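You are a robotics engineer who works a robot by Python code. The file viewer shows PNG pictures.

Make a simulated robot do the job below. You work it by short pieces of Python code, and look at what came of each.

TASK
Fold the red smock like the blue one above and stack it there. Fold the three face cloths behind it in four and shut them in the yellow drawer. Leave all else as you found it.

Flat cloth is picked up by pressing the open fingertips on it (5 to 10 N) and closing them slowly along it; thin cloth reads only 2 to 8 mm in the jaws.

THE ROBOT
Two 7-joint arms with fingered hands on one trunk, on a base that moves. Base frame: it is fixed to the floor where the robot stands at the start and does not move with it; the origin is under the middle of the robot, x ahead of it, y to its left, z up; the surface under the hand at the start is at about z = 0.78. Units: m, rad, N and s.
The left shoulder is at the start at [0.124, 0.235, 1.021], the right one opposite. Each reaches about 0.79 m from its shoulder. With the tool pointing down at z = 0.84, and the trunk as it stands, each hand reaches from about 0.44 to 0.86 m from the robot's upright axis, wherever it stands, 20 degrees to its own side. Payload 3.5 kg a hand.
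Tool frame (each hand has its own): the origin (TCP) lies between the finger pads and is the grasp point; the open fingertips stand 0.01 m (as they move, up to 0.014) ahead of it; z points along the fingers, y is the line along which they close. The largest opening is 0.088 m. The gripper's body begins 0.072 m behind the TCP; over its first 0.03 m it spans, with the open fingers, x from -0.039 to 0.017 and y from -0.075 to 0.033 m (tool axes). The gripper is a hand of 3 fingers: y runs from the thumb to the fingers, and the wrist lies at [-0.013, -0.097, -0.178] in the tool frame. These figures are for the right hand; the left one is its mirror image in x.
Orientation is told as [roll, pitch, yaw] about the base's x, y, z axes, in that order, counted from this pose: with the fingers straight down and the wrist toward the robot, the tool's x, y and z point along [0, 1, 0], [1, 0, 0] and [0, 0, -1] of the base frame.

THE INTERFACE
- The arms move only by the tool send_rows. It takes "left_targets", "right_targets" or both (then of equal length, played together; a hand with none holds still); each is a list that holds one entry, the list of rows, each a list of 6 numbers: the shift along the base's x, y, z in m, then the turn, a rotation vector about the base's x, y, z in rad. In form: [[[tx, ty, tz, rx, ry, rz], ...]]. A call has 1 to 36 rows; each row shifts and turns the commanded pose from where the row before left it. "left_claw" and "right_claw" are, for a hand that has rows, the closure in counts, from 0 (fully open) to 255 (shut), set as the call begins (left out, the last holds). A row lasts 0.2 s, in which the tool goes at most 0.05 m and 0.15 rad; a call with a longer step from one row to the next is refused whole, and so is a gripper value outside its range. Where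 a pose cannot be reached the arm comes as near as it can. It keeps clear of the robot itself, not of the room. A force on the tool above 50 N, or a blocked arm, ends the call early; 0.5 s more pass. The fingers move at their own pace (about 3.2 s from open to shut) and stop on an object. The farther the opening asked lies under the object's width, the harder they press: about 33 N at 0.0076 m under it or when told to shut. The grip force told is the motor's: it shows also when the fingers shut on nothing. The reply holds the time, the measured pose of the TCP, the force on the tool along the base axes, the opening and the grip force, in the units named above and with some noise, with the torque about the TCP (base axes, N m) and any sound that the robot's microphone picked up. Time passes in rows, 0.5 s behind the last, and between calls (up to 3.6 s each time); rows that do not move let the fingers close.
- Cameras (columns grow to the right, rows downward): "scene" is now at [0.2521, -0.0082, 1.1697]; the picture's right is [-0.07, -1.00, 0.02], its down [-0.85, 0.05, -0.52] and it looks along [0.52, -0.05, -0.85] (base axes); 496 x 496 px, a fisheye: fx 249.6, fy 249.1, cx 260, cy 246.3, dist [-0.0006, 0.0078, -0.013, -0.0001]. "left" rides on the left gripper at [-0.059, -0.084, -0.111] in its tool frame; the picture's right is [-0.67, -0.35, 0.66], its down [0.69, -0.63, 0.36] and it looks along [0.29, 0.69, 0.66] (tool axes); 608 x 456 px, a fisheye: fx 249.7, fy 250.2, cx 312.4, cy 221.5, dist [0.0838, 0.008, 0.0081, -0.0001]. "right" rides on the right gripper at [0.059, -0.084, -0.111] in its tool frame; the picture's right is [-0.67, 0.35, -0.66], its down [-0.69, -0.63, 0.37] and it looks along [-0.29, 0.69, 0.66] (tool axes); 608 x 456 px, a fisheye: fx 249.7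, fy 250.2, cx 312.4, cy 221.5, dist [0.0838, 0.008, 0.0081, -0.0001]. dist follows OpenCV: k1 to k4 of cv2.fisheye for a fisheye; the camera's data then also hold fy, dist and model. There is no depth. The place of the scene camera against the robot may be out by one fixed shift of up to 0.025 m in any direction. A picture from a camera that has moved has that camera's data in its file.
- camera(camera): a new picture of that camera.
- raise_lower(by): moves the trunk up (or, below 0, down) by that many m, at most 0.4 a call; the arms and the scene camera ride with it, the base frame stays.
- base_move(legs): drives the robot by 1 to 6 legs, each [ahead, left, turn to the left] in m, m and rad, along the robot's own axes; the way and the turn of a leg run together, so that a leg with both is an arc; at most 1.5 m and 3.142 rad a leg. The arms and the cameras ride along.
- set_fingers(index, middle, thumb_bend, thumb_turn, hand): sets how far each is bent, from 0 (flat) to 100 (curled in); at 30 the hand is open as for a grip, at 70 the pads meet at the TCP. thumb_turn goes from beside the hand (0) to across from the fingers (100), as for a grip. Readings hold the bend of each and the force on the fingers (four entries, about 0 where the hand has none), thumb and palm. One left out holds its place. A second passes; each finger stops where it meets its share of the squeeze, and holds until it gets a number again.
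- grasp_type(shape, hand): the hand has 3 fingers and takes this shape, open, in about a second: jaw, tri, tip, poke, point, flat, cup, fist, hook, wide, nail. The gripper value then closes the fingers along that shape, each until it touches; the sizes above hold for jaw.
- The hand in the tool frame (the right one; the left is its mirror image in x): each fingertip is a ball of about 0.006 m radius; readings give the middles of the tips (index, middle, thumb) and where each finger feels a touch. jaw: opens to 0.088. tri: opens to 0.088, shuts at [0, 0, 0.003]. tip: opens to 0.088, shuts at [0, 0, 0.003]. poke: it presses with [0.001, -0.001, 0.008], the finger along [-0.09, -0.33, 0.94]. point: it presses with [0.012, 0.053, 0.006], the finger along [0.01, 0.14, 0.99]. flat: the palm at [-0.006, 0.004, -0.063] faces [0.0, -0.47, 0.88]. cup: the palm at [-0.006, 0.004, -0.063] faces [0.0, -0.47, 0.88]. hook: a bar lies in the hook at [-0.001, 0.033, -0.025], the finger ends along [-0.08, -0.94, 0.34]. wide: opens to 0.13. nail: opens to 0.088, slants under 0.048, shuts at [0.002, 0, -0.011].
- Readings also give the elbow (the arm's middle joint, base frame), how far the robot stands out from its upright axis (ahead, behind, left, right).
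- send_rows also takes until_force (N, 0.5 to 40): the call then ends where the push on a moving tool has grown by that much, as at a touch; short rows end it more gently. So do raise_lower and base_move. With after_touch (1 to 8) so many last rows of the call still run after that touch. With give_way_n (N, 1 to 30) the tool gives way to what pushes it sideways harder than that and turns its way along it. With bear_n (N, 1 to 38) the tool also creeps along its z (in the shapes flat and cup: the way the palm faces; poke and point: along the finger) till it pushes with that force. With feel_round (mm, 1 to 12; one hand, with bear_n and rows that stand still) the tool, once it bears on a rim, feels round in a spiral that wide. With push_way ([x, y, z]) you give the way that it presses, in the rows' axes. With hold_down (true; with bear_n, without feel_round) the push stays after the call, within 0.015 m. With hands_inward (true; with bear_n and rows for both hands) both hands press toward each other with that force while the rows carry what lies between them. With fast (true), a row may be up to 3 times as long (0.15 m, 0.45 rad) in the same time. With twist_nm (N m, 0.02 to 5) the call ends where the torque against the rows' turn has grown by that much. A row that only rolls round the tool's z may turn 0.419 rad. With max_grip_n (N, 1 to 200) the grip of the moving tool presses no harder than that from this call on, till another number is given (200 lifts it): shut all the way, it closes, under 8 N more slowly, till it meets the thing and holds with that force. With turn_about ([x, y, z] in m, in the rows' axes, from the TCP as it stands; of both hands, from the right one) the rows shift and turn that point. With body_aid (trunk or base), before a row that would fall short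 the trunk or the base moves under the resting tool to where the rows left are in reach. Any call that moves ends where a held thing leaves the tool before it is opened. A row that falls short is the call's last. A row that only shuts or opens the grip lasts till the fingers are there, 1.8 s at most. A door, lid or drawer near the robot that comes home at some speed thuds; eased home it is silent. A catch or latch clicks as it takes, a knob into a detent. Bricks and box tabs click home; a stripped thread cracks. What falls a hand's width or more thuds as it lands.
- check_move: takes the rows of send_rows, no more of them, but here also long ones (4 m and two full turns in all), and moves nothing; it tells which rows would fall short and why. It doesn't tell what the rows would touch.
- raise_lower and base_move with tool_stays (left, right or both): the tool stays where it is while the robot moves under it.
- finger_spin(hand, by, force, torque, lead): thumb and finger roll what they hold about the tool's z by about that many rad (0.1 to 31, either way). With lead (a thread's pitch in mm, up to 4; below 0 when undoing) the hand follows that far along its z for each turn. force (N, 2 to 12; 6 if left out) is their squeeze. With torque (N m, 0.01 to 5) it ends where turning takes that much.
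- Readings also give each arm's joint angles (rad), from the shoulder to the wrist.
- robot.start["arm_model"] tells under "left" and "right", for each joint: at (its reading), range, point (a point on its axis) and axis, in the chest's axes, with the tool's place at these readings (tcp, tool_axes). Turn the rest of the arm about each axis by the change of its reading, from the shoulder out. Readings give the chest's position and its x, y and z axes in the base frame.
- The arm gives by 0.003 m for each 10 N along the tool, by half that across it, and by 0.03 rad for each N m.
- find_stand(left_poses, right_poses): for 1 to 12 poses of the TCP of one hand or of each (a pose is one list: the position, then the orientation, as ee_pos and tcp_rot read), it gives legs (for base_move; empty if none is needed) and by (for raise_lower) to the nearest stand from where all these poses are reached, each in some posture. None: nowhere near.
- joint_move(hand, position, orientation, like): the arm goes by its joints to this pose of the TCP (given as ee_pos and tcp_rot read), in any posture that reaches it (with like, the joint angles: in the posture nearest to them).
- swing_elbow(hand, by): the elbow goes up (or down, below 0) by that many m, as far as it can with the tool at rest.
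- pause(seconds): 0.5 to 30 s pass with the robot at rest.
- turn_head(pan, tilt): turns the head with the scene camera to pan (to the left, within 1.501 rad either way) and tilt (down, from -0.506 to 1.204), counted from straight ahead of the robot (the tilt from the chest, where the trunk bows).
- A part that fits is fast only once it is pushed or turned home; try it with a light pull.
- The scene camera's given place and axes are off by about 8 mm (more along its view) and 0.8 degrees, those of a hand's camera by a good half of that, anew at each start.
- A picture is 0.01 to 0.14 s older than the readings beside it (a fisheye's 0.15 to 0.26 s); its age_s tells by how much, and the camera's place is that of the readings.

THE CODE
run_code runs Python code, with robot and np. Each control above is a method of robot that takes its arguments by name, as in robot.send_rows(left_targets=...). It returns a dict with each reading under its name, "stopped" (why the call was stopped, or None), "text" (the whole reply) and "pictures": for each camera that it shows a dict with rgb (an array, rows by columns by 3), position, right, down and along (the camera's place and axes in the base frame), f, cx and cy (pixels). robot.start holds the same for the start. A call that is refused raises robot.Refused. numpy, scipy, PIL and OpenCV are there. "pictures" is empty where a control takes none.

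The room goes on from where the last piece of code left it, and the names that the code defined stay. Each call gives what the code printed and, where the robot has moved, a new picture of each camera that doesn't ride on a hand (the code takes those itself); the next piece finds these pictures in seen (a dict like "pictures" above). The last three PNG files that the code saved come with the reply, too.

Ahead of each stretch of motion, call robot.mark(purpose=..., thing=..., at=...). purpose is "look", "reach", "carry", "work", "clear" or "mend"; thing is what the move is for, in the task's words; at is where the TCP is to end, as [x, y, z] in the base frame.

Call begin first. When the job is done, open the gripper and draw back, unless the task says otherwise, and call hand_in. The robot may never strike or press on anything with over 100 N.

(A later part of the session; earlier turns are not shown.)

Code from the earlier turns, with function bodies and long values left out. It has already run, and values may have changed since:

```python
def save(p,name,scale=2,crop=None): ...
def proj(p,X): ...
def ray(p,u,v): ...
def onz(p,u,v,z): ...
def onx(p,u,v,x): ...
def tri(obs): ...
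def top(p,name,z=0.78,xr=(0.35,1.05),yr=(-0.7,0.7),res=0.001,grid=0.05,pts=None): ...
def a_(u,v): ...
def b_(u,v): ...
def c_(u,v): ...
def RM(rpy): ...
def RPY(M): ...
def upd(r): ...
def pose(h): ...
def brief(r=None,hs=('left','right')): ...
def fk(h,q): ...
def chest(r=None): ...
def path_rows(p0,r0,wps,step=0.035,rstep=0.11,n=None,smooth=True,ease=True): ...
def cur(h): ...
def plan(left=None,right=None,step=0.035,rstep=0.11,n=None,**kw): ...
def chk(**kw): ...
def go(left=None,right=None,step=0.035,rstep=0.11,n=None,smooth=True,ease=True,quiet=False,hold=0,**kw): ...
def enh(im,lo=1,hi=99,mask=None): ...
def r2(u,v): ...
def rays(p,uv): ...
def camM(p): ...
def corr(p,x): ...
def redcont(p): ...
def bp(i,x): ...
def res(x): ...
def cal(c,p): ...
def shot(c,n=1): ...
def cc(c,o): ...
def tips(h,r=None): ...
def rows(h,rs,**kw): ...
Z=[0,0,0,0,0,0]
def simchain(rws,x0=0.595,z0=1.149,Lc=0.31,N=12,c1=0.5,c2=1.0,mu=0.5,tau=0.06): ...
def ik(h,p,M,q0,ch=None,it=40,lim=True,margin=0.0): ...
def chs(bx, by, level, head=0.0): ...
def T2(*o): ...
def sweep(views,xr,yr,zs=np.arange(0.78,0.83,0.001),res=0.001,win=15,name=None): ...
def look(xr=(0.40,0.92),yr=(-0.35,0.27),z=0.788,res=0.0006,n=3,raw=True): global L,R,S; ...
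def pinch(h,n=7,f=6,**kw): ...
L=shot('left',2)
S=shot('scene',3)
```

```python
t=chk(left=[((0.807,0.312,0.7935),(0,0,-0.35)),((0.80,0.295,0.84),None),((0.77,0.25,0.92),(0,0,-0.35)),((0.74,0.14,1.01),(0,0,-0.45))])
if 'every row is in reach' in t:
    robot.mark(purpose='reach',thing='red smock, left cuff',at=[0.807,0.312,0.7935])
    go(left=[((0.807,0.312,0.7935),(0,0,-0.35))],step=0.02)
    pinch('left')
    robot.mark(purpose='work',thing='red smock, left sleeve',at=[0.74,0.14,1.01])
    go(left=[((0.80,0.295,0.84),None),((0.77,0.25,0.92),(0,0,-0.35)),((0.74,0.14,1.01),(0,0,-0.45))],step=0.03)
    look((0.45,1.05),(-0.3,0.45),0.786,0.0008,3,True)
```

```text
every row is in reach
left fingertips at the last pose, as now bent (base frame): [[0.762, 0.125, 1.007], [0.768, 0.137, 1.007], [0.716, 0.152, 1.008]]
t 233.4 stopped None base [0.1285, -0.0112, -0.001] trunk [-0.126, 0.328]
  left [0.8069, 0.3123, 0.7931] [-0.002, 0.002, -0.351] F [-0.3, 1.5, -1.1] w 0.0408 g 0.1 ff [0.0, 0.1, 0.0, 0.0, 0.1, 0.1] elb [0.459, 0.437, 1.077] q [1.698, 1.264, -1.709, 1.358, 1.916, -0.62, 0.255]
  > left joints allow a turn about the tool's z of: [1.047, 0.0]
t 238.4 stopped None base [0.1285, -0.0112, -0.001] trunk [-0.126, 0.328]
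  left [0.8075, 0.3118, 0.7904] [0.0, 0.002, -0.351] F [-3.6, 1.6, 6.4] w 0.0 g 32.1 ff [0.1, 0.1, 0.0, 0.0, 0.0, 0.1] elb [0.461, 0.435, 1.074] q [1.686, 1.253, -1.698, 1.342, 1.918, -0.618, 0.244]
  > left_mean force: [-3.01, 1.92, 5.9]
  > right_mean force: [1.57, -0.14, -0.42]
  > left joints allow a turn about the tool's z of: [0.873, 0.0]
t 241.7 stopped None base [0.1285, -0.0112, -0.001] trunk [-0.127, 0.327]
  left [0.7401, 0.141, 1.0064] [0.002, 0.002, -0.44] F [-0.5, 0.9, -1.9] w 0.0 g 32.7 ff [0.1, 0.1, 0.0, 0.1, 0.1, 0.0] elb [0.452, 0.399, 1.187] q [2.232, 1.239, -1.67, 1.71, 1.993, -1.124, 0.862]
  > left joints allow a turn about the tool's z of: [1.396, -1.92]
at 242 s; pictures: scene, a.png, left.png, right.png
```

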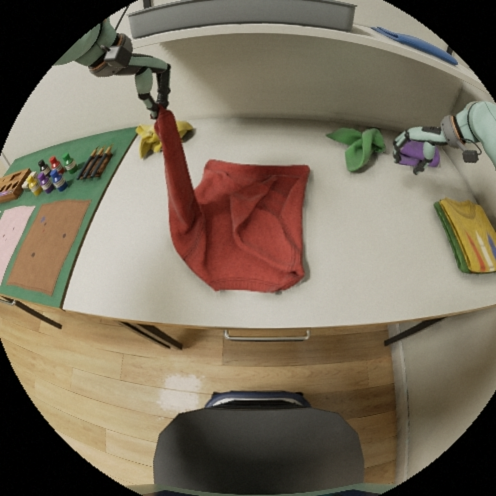

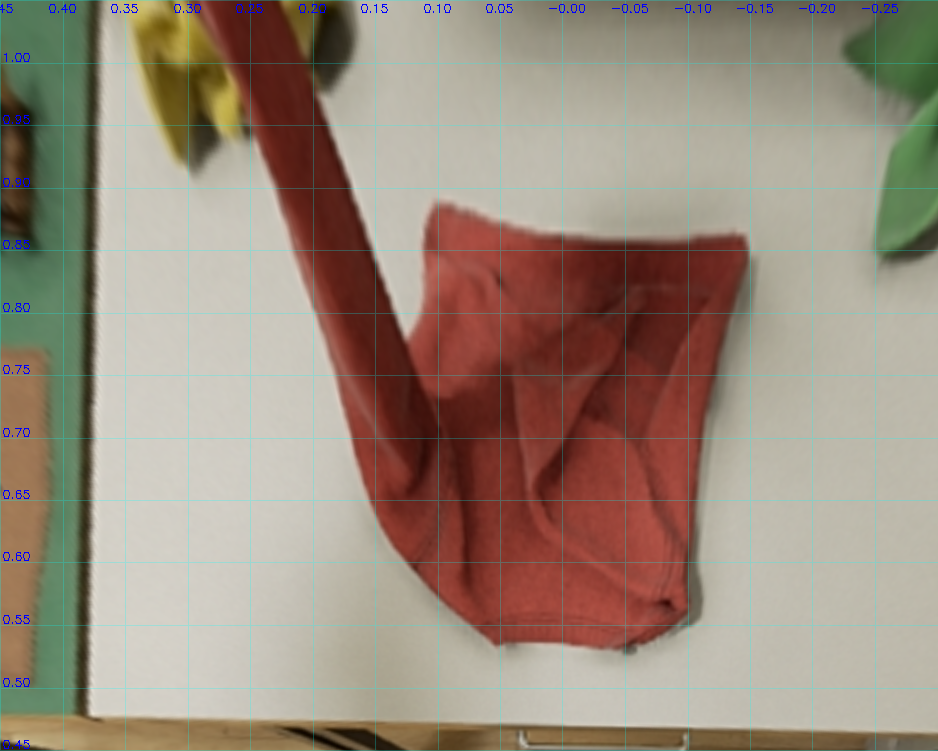

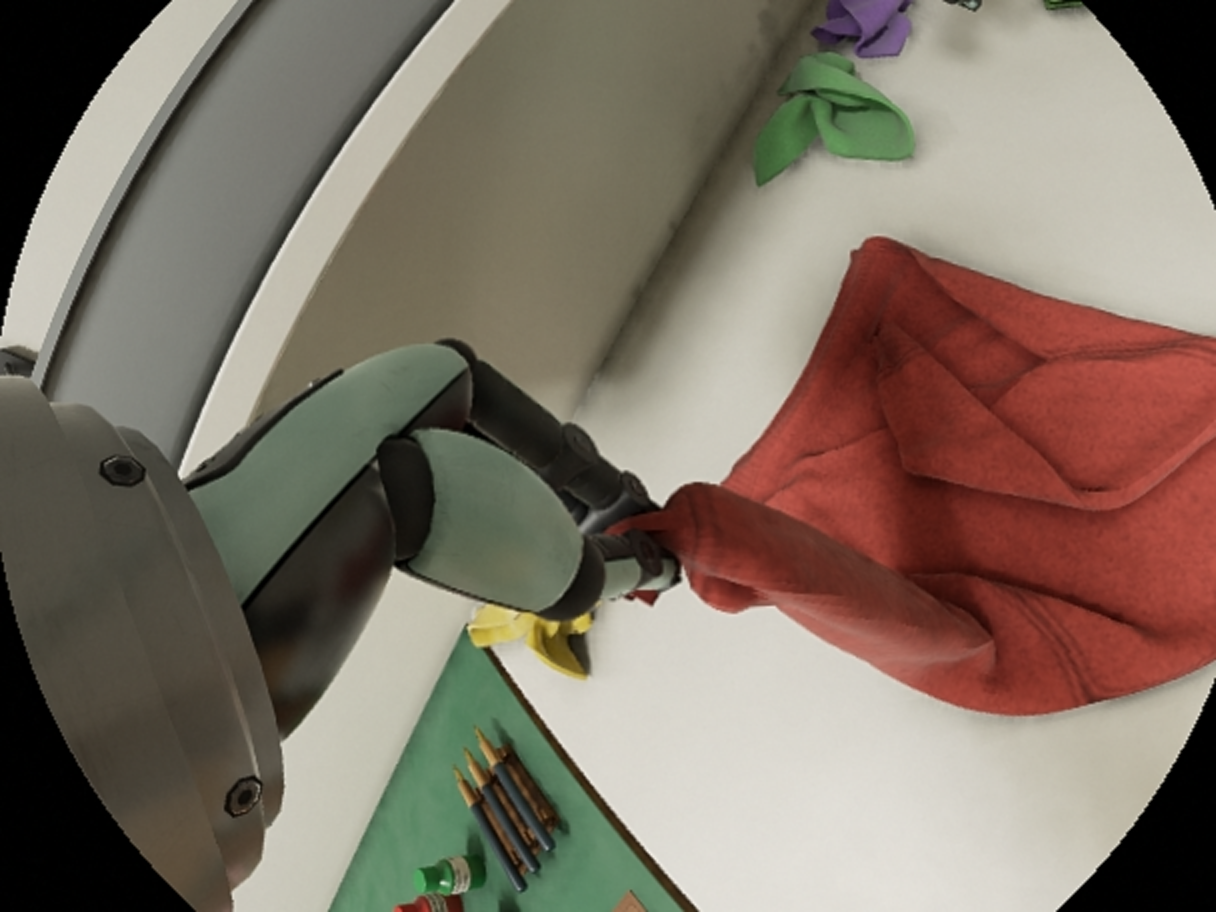

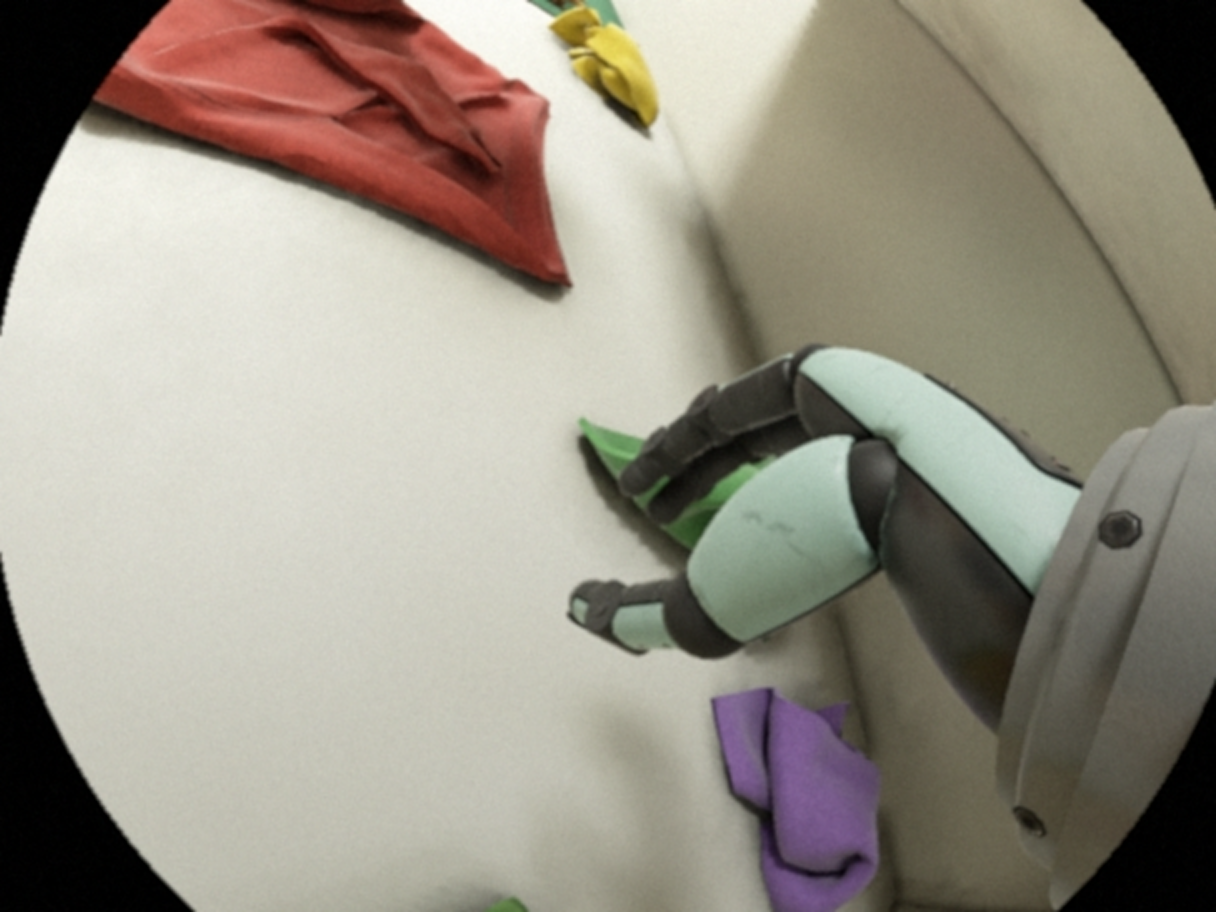

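```python
robot.mark(purpose='work',thing='red smock, left sleeve',at=[0.725,0.085,1.055])
go(left=[((0.725,0.085,1.055),(0,0,-0.5))],step=0.02)
look((0.45,1.05),(-0.3,0.45),0.786,0.0008,3,True)
save(S,'a2.png',4,(130,60,350,320)) if False else None
```

```text
t 243.1 stopped None base [0.1285, -0.0112, -0.001] trunk [-0.127, 0.327]
  left [0.7246, 0.0848, 1.0545] [0.0, -0.003, -0.508] F [-0.6, 1.5, -2.8] w 0.0 g 32.7 ff [0.1, 0.0, 0.0, 0.1, 0.0, 0.1] elb [0.459, 0.3661, 1.213] q [2.349, 1.129, -1.651, 1.655, 2.114, -1.201, 0.885]
  > left joints allow a turn about the tool's z of: [1.396, -1.92]
at 244 s; pictures: scene, a.png, left.png, right.png
```

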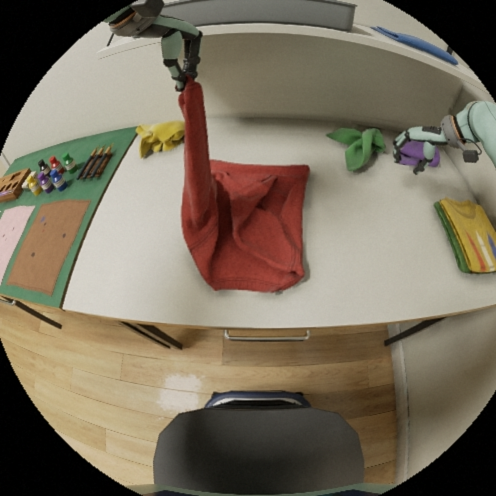

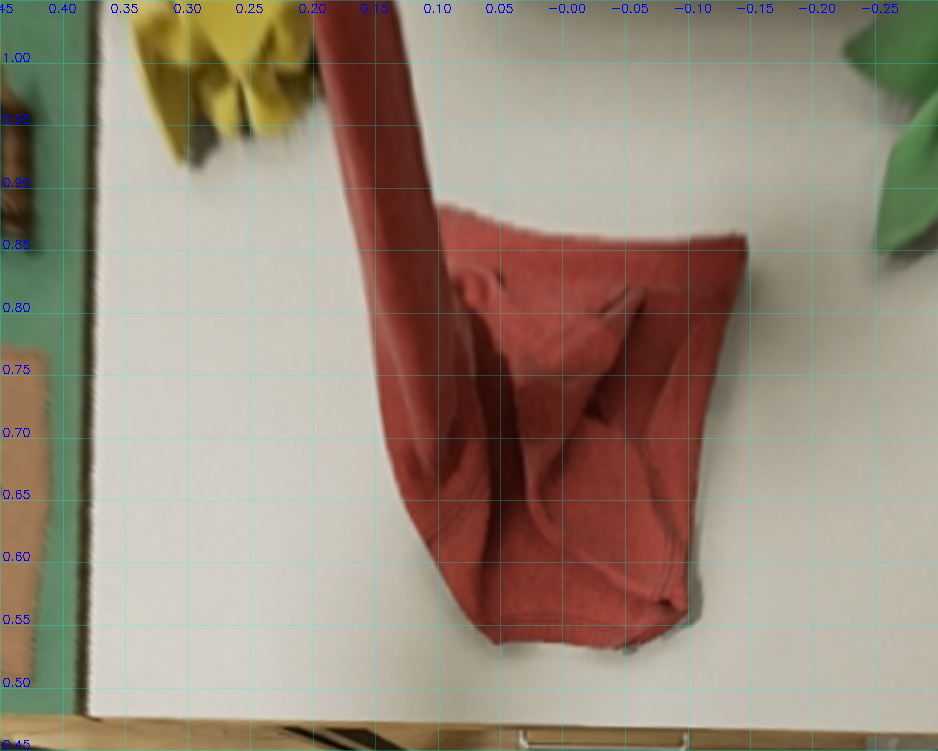

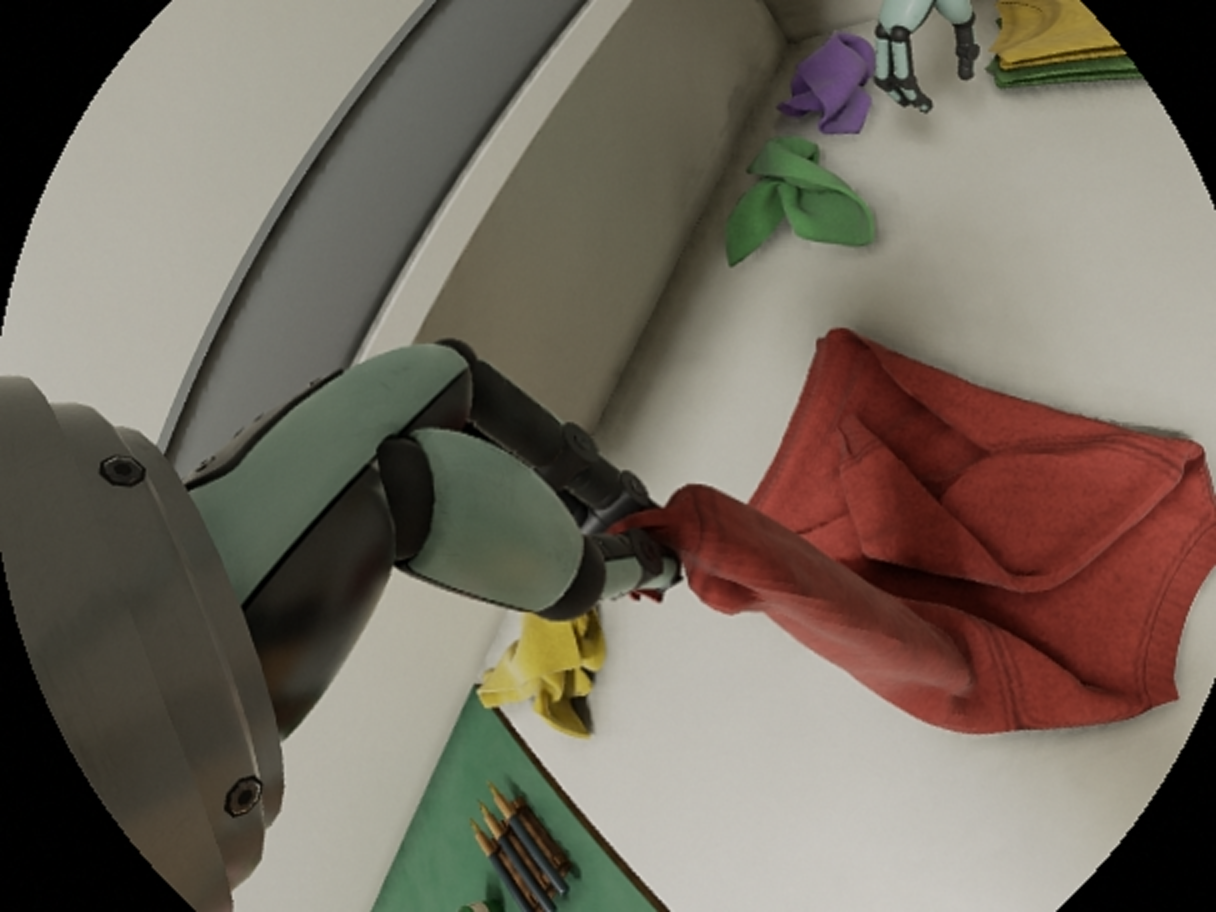

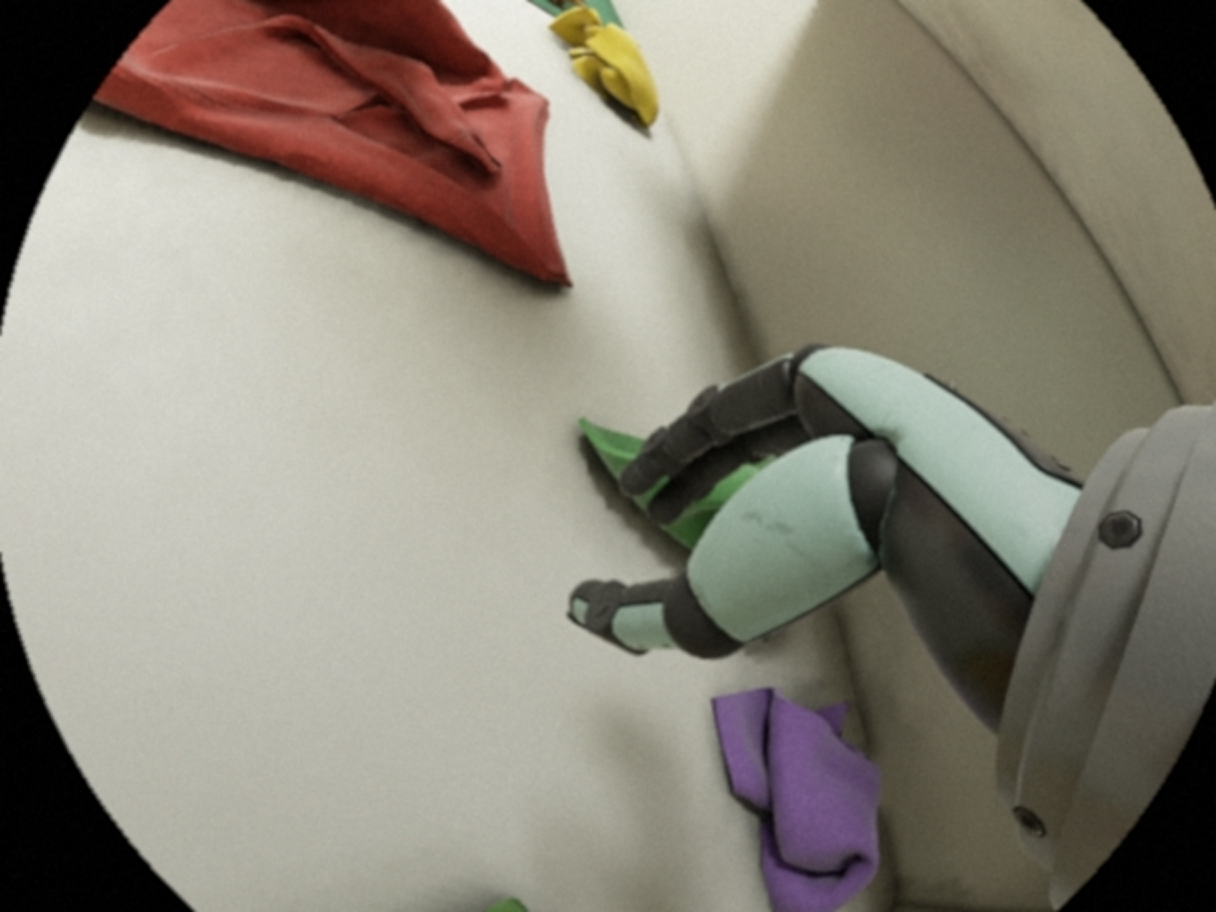

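```python
for w in [[((0.725,0.0,1.065),(0,0,-0.6)),((0.73,-0.08,1.03),(0,0,-0.7)),((0.735,-0.135,0.98),(0,0,-0.75))],
          [((0.72,0.0,1.065),(-0.15,0,-0.6)),((0.72,-0.09,1.03),(-0.3,0,-0.7)),((0.725,-0.15,0.97),(-0.4,0,-0.75))]]:
    chk(left=w)
print(RM((-0.4,0,-0.75)))
```

```text
every row is in reach
left fingertips at the last pose, as now bent (base frame): [[0.733, -0.14, 0.977], [0.74, -0.126, 0.977], [0.727, -0.129, 0.977]]
every row is in reach
left fingertips at the last pose, as now bent (base frame): [[0.722, -0.156, 0.97], [0.729, -0.143, 0.964], [0.716, -0.145, 0.968]]
[[ 6.27830874e-01  7.31688869e-01 -2.65442636e-01]
 [ 6.73930077e-01 -6.81638760e-01 -2.84933066e-01]
 [-3.89418342e-01  2.77555756e-17 -9.21060994e-01]]
at 244 s; pictures: scene
```

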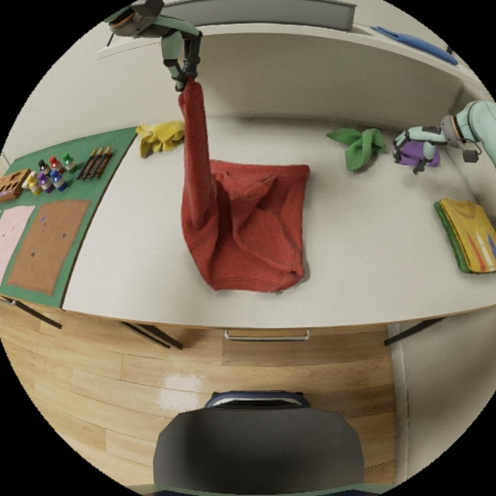

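```python
robot.mark(purpose='work',thing='red smock, left sleeve',at=[0.735,-0.135,0.97])
go(left=[((0.725,0.0,1.062),(0,0,-0.6)),((0.73,-0.08,1.025),(0,0,-0.7)),((0.735,-0.135,0.97),(0,0,-0.75))],step=0.025)
look((0.45,1.05),(-0.3,0.45),0.786,0.0008,3,True)
```

```text
t 247.1 stopped None base [0.1285, -0.0112, -0.001] trunk [-0.127, 0.327]
  left [0.7352, -0.1349, 0.9703] [-0.002, 0.005, -0.745] F [-0.7, -0.1, -1.0] w 0.0 g 32.7 ff [0.0, 0.0, 0.0, 0.0, 0.0, 0.0] elb [0.526, 0.192, 1.164] q [2.22, 0.487, -1.587, 1.211, 2.004, -1.058, 0.805]
  > left joints allow a turn about the tool's z of: [0.873, -0.873]
at 247 s; pictures: scene, a.png, left.png, right.png
```

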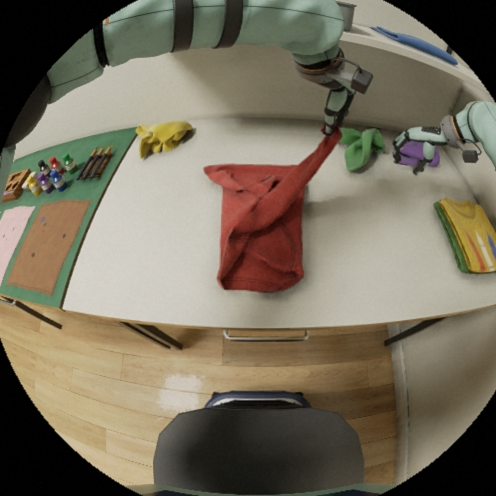

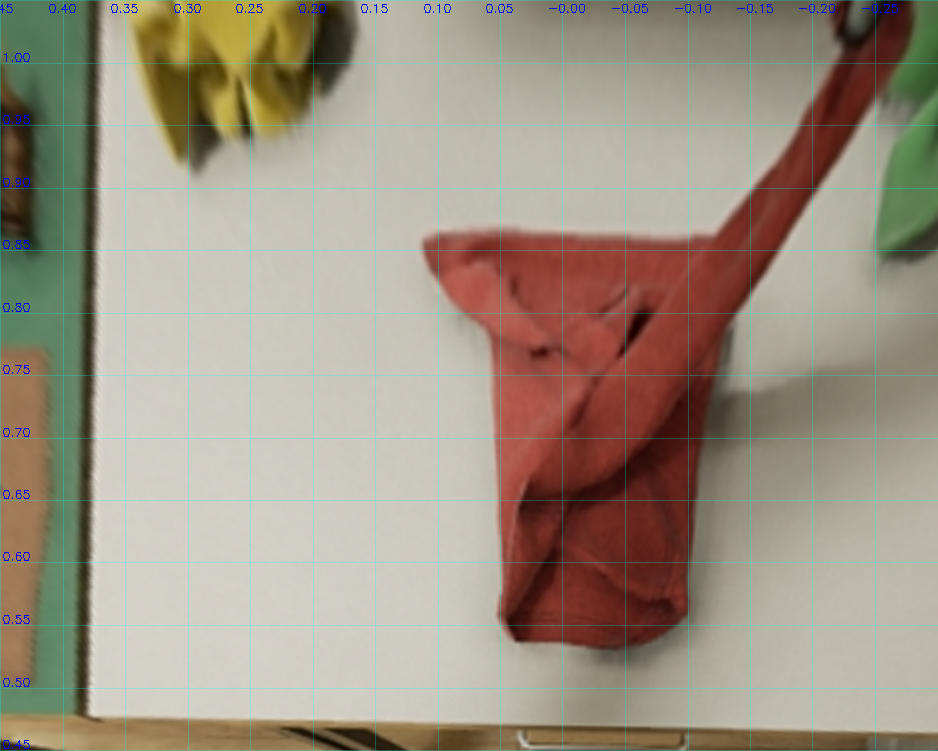

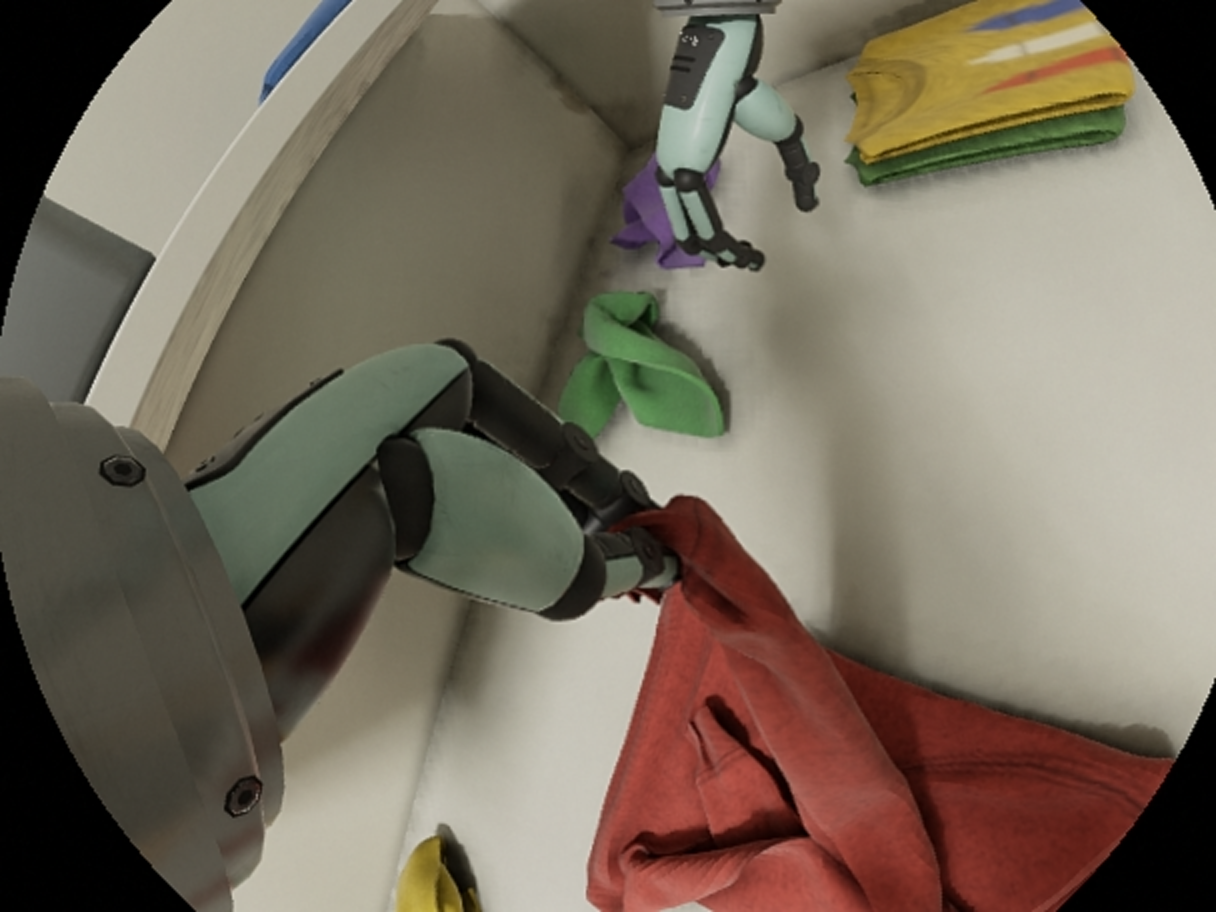

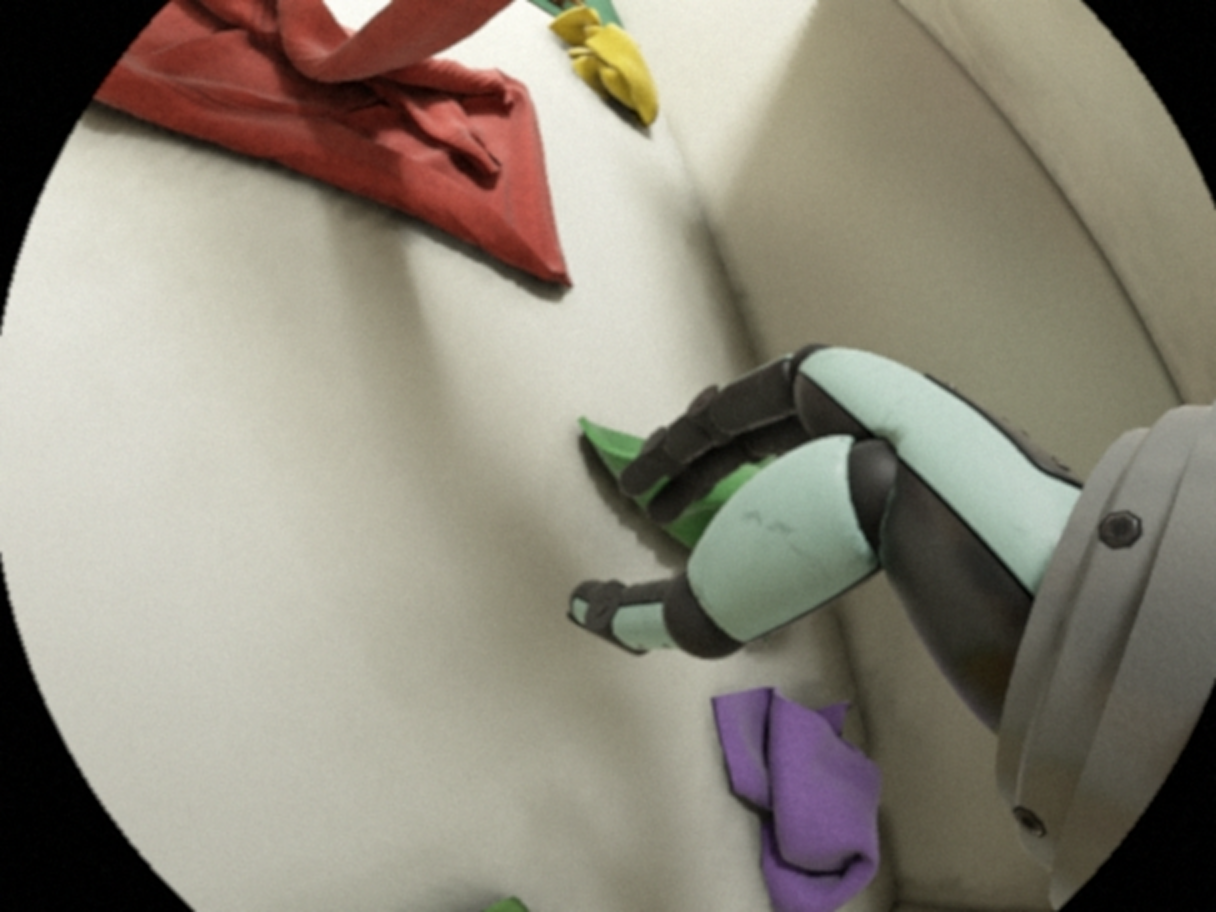

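```python
robot.mark(purpose='work',thing='red smock, left sleeve',at=[0.81,0.005,0.815])
go(left=[((0.73,-0.125,0.925),(0,0,-0.78)),((0.73,-0.10,0.905),(0,0,-0.8)),((0.755,-0.045,0.895),(0,0,-0.82)),((0.79,-0.01,0.862),(0,0,-0.85)),((0.81,0.005,0.82),(0,0,-0.85))],step=0.025)
look((0.45,1.05),(-0.3,0.3),0.79,0.0007,3,True)
```

```text
t 249.8 stopped None base [0.1285, -0.0112, -0.001] trunk [-0.127, 0.327]
  left [0.81, 0.0054, 0.82] [0.005, -0.004, -0.853] F [0.7, 0.1, -1.7] w 0.0 g 33.3 ff [0.0, 0.0, 0.0, 0.1, 0.0, 0.0] elb [0.544, 0.28, 1.061] q [1.829, 0.679, -1.567, 1.164, 1.948, -0.805, 0.213]
  > left joints allow a turn about the tool's z of: [0.698, -1.92]
at 250 s; pictures: scene, a.png, left.png, right.png
```

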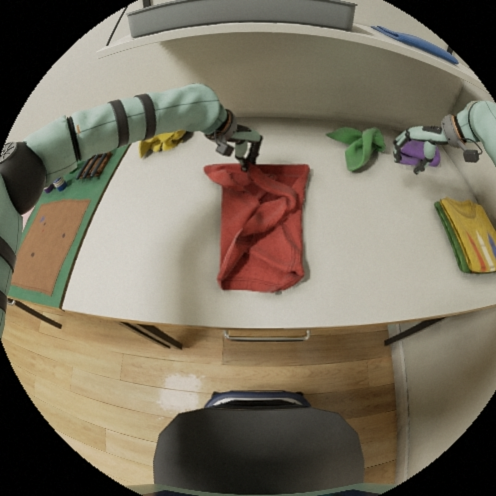

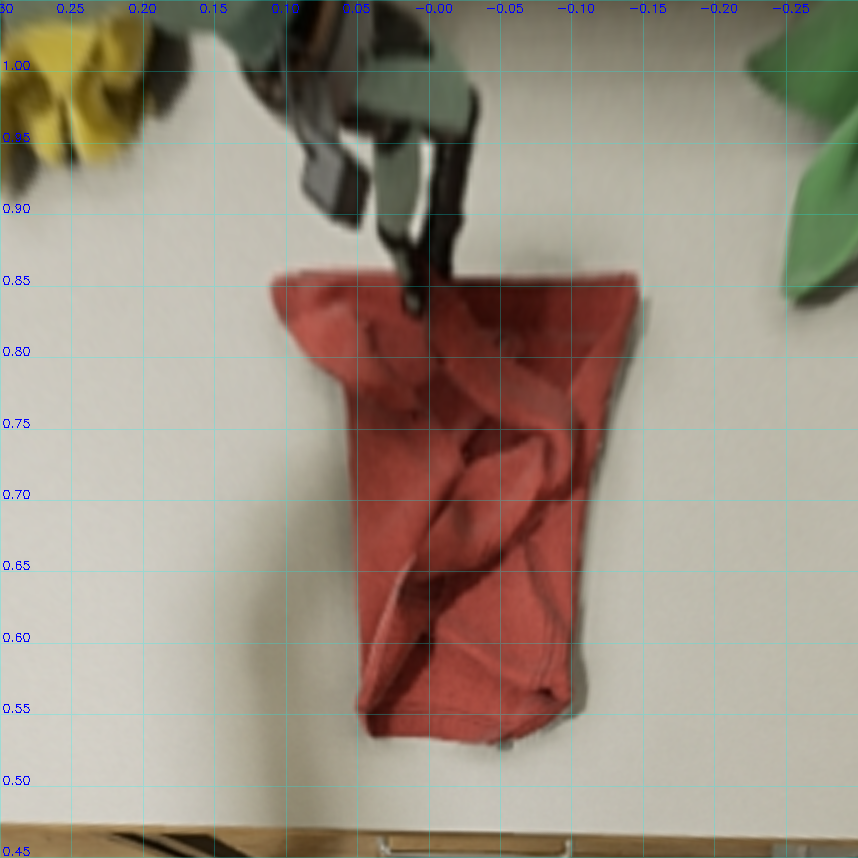

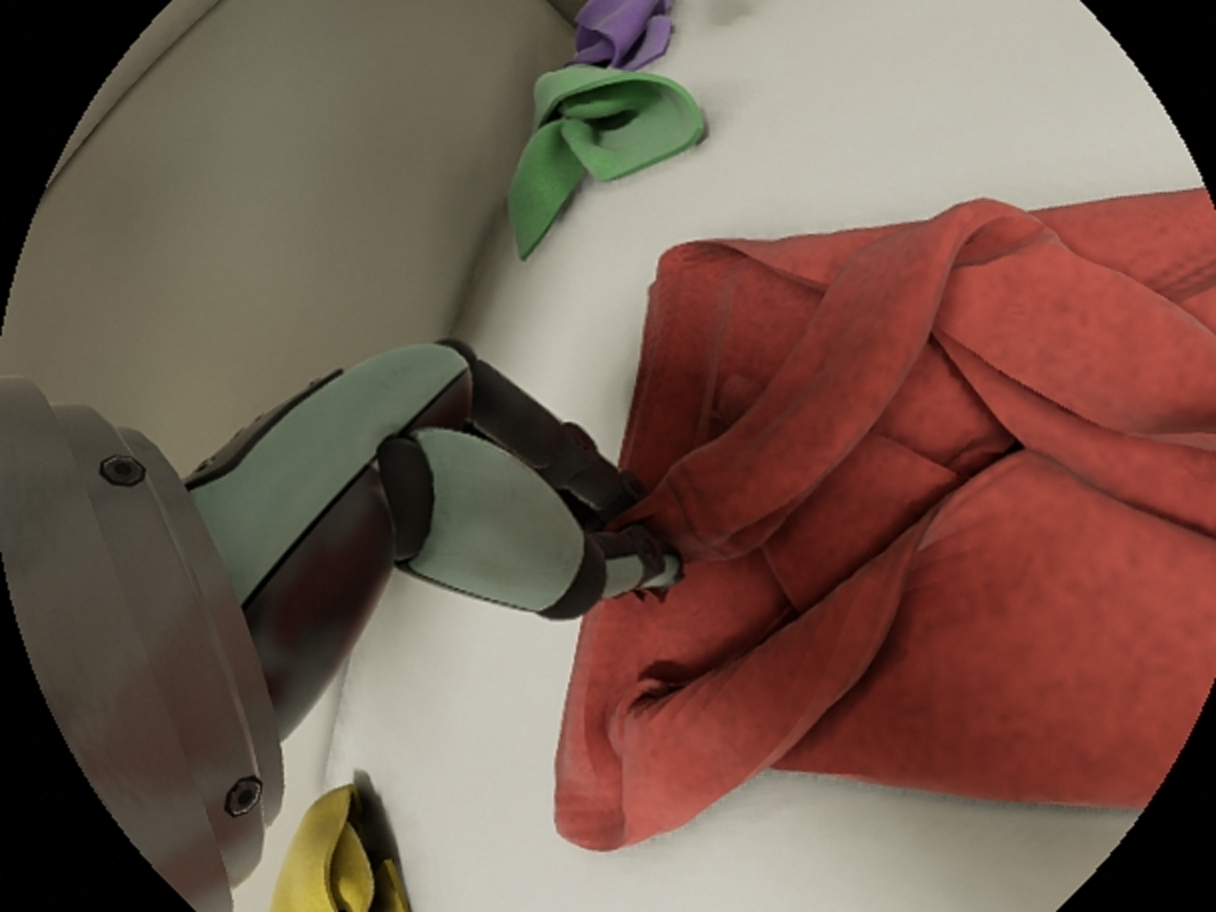

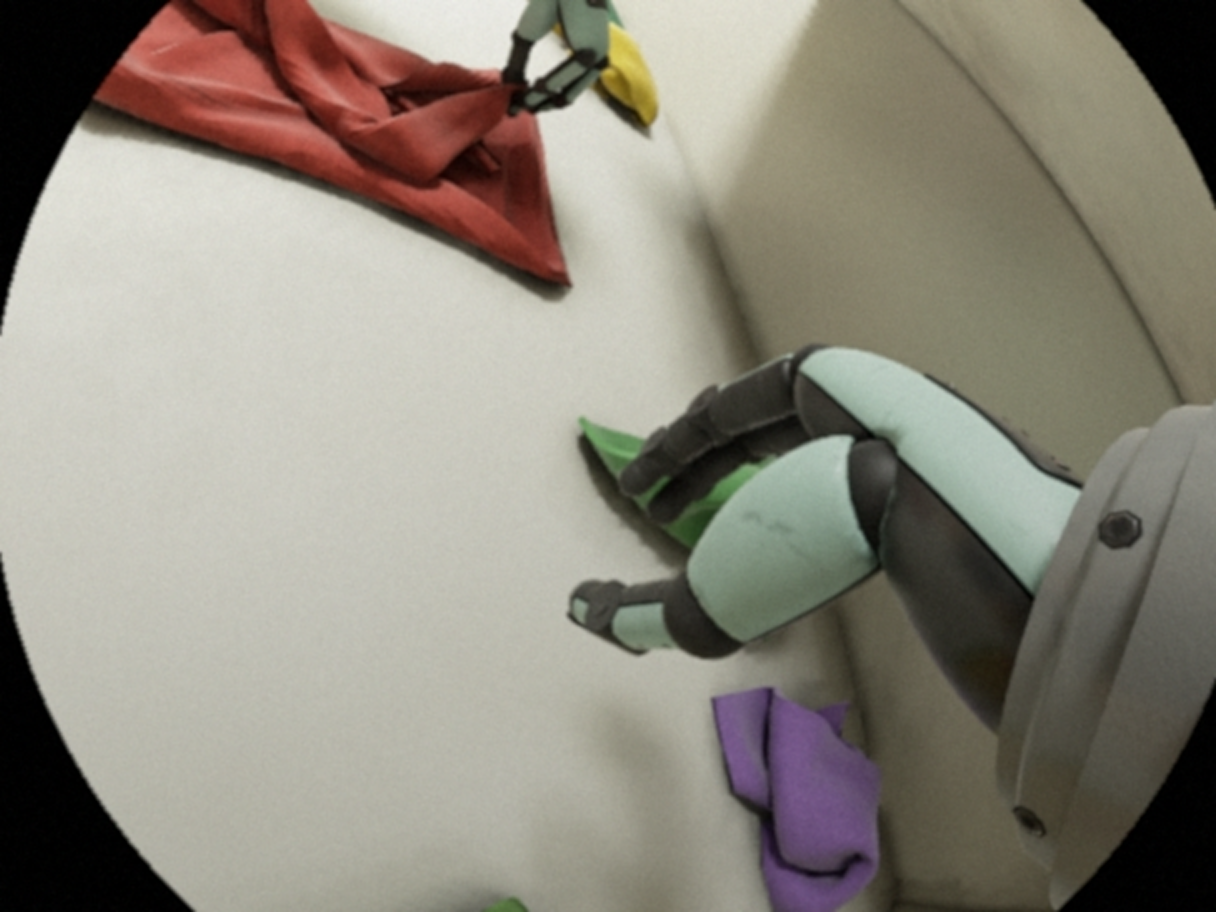

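```python
robot.mark(purpose='work',thing='red smock, left sleeve',at=[0.812,0.02,0.811])
go(left=[((0.812,0.02,0.811),(0,0,-0.85))],step=0.015,quiet=True)
robot.mark(purpose='clear',thing='red smock, left cuff',at=[0.82,0.13,0.89])
rows('left',[Z]*3,left_claw=150)
go(left=[((0.812,0.025,0.85),(0,0,-0.85)),((0.815,0.08,0.885),(0,0,-0.9)),((0.815,0.14,0.89),(0,0,-1.0))],step=0.03)
look((0.48,0.98),(-0.25,0.25),0.79,0.0006,4,True)
```

```text
t 252.4 stopped None base [0.1285, -0.0112, -0.001] trunk [-0.127, 0.327]
  left [0.8117, 0.0201, 0.811] [-0.007, -0.002, -0.852] F [-0.2, 0.3, -0.3] w 0.0372 g 0.1 ff [0.1, 0.1, 0.1, 0.0, 0.0, 0.0] elb [0.542, 0.289, 1.053] q [1.792, 0.702, -1.548, 1.161, 1.965, -0.805, 0.166]
  > left_mean force: [-0.19, 0.27, -0.35]
  > right_mean force: [1.66, 1.57, 0.05]
  > left joints allow a turn about the tool's z of: [0.698, -1.92]
t 254.9 stopped None base [0.1285, -0.0112, -0.001] trunk [-0.127, 0.327]
  left [0.8148, 0.1394, 0.8899] [0.002, 0.005, -0.993] F [-0.8, -0.8, -2.1] w 0.0372 g 0.1 ff [0.1, 0.0, 0.0, 0.1, 0.1, 0.0] elb [0.514, 0.362, 1.077] q [1.77, 0.97, -1.363, 1.171, 2.288, -1.121, -0.195]
  > left joints allow a turn about the tool's z of: [0.524, -2.618]
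at 255 s; pictures: scene, a.png, left.png, right.png
```

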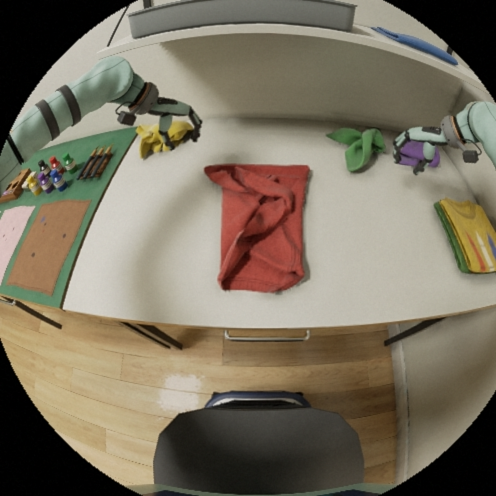

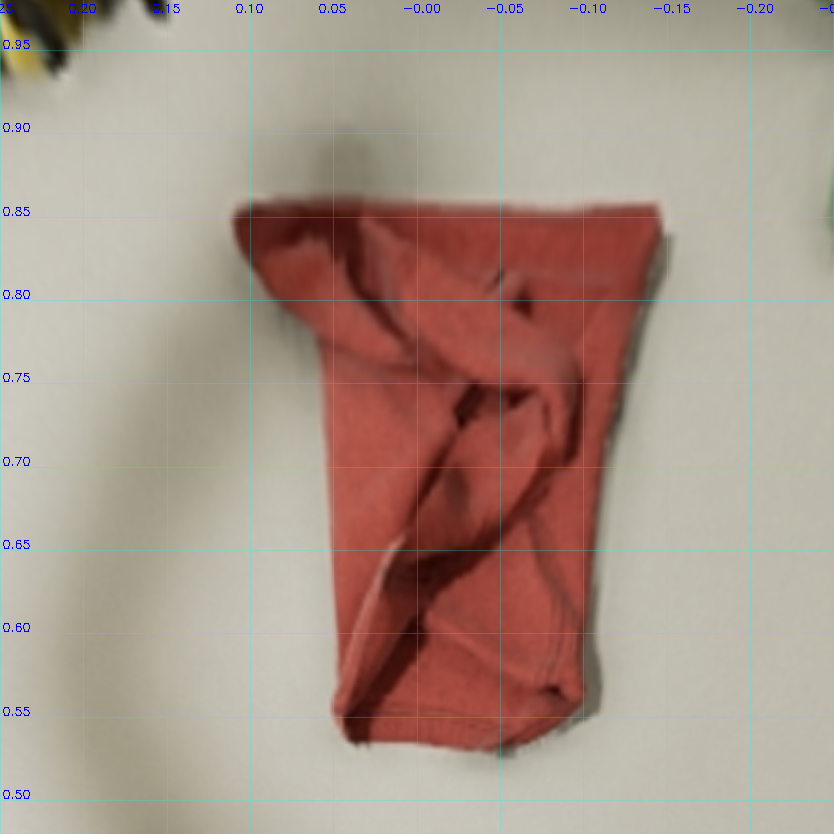

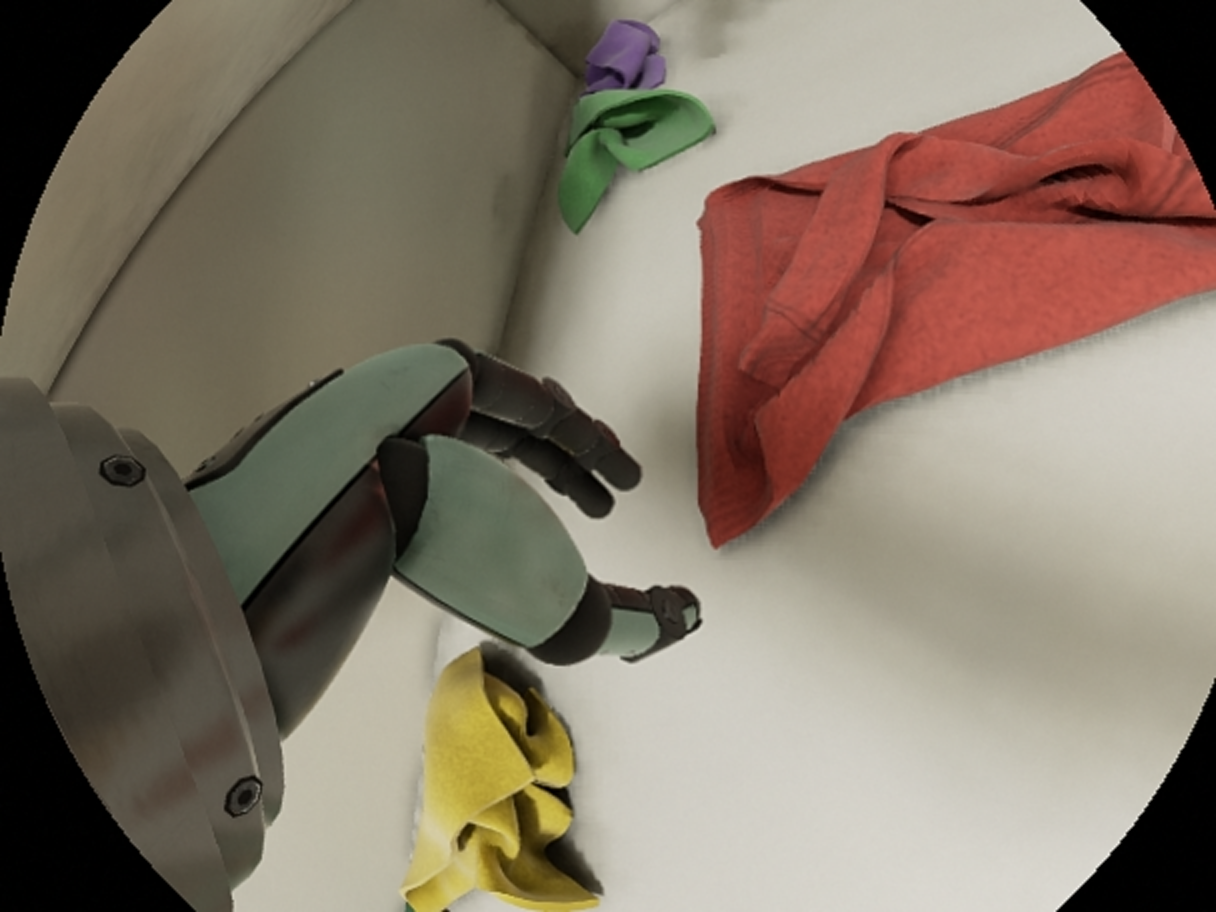

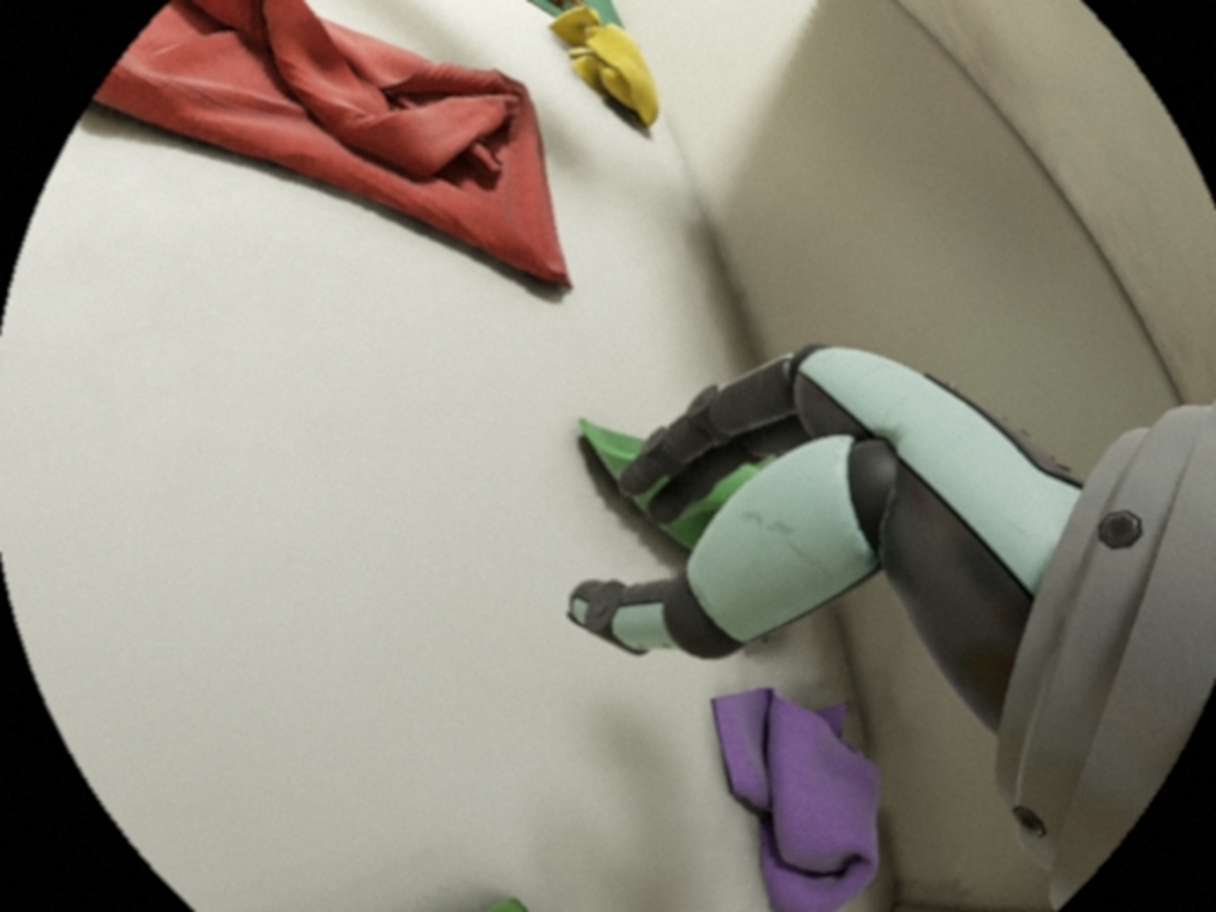

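```python
L=shot('left',4);R=shot('right',6)
save(L,'left.png',6,(320,70,480,290))
save(R,'right.png',6,(120,10,300,160))
top(L,'a.png',z=0.79,xr=(0.68,0.92),yr=(-0.18,0.14),res=0.0003,grid=0.02)
```

```text
at 255 s; pictures: left.png, right.png, a.png
```

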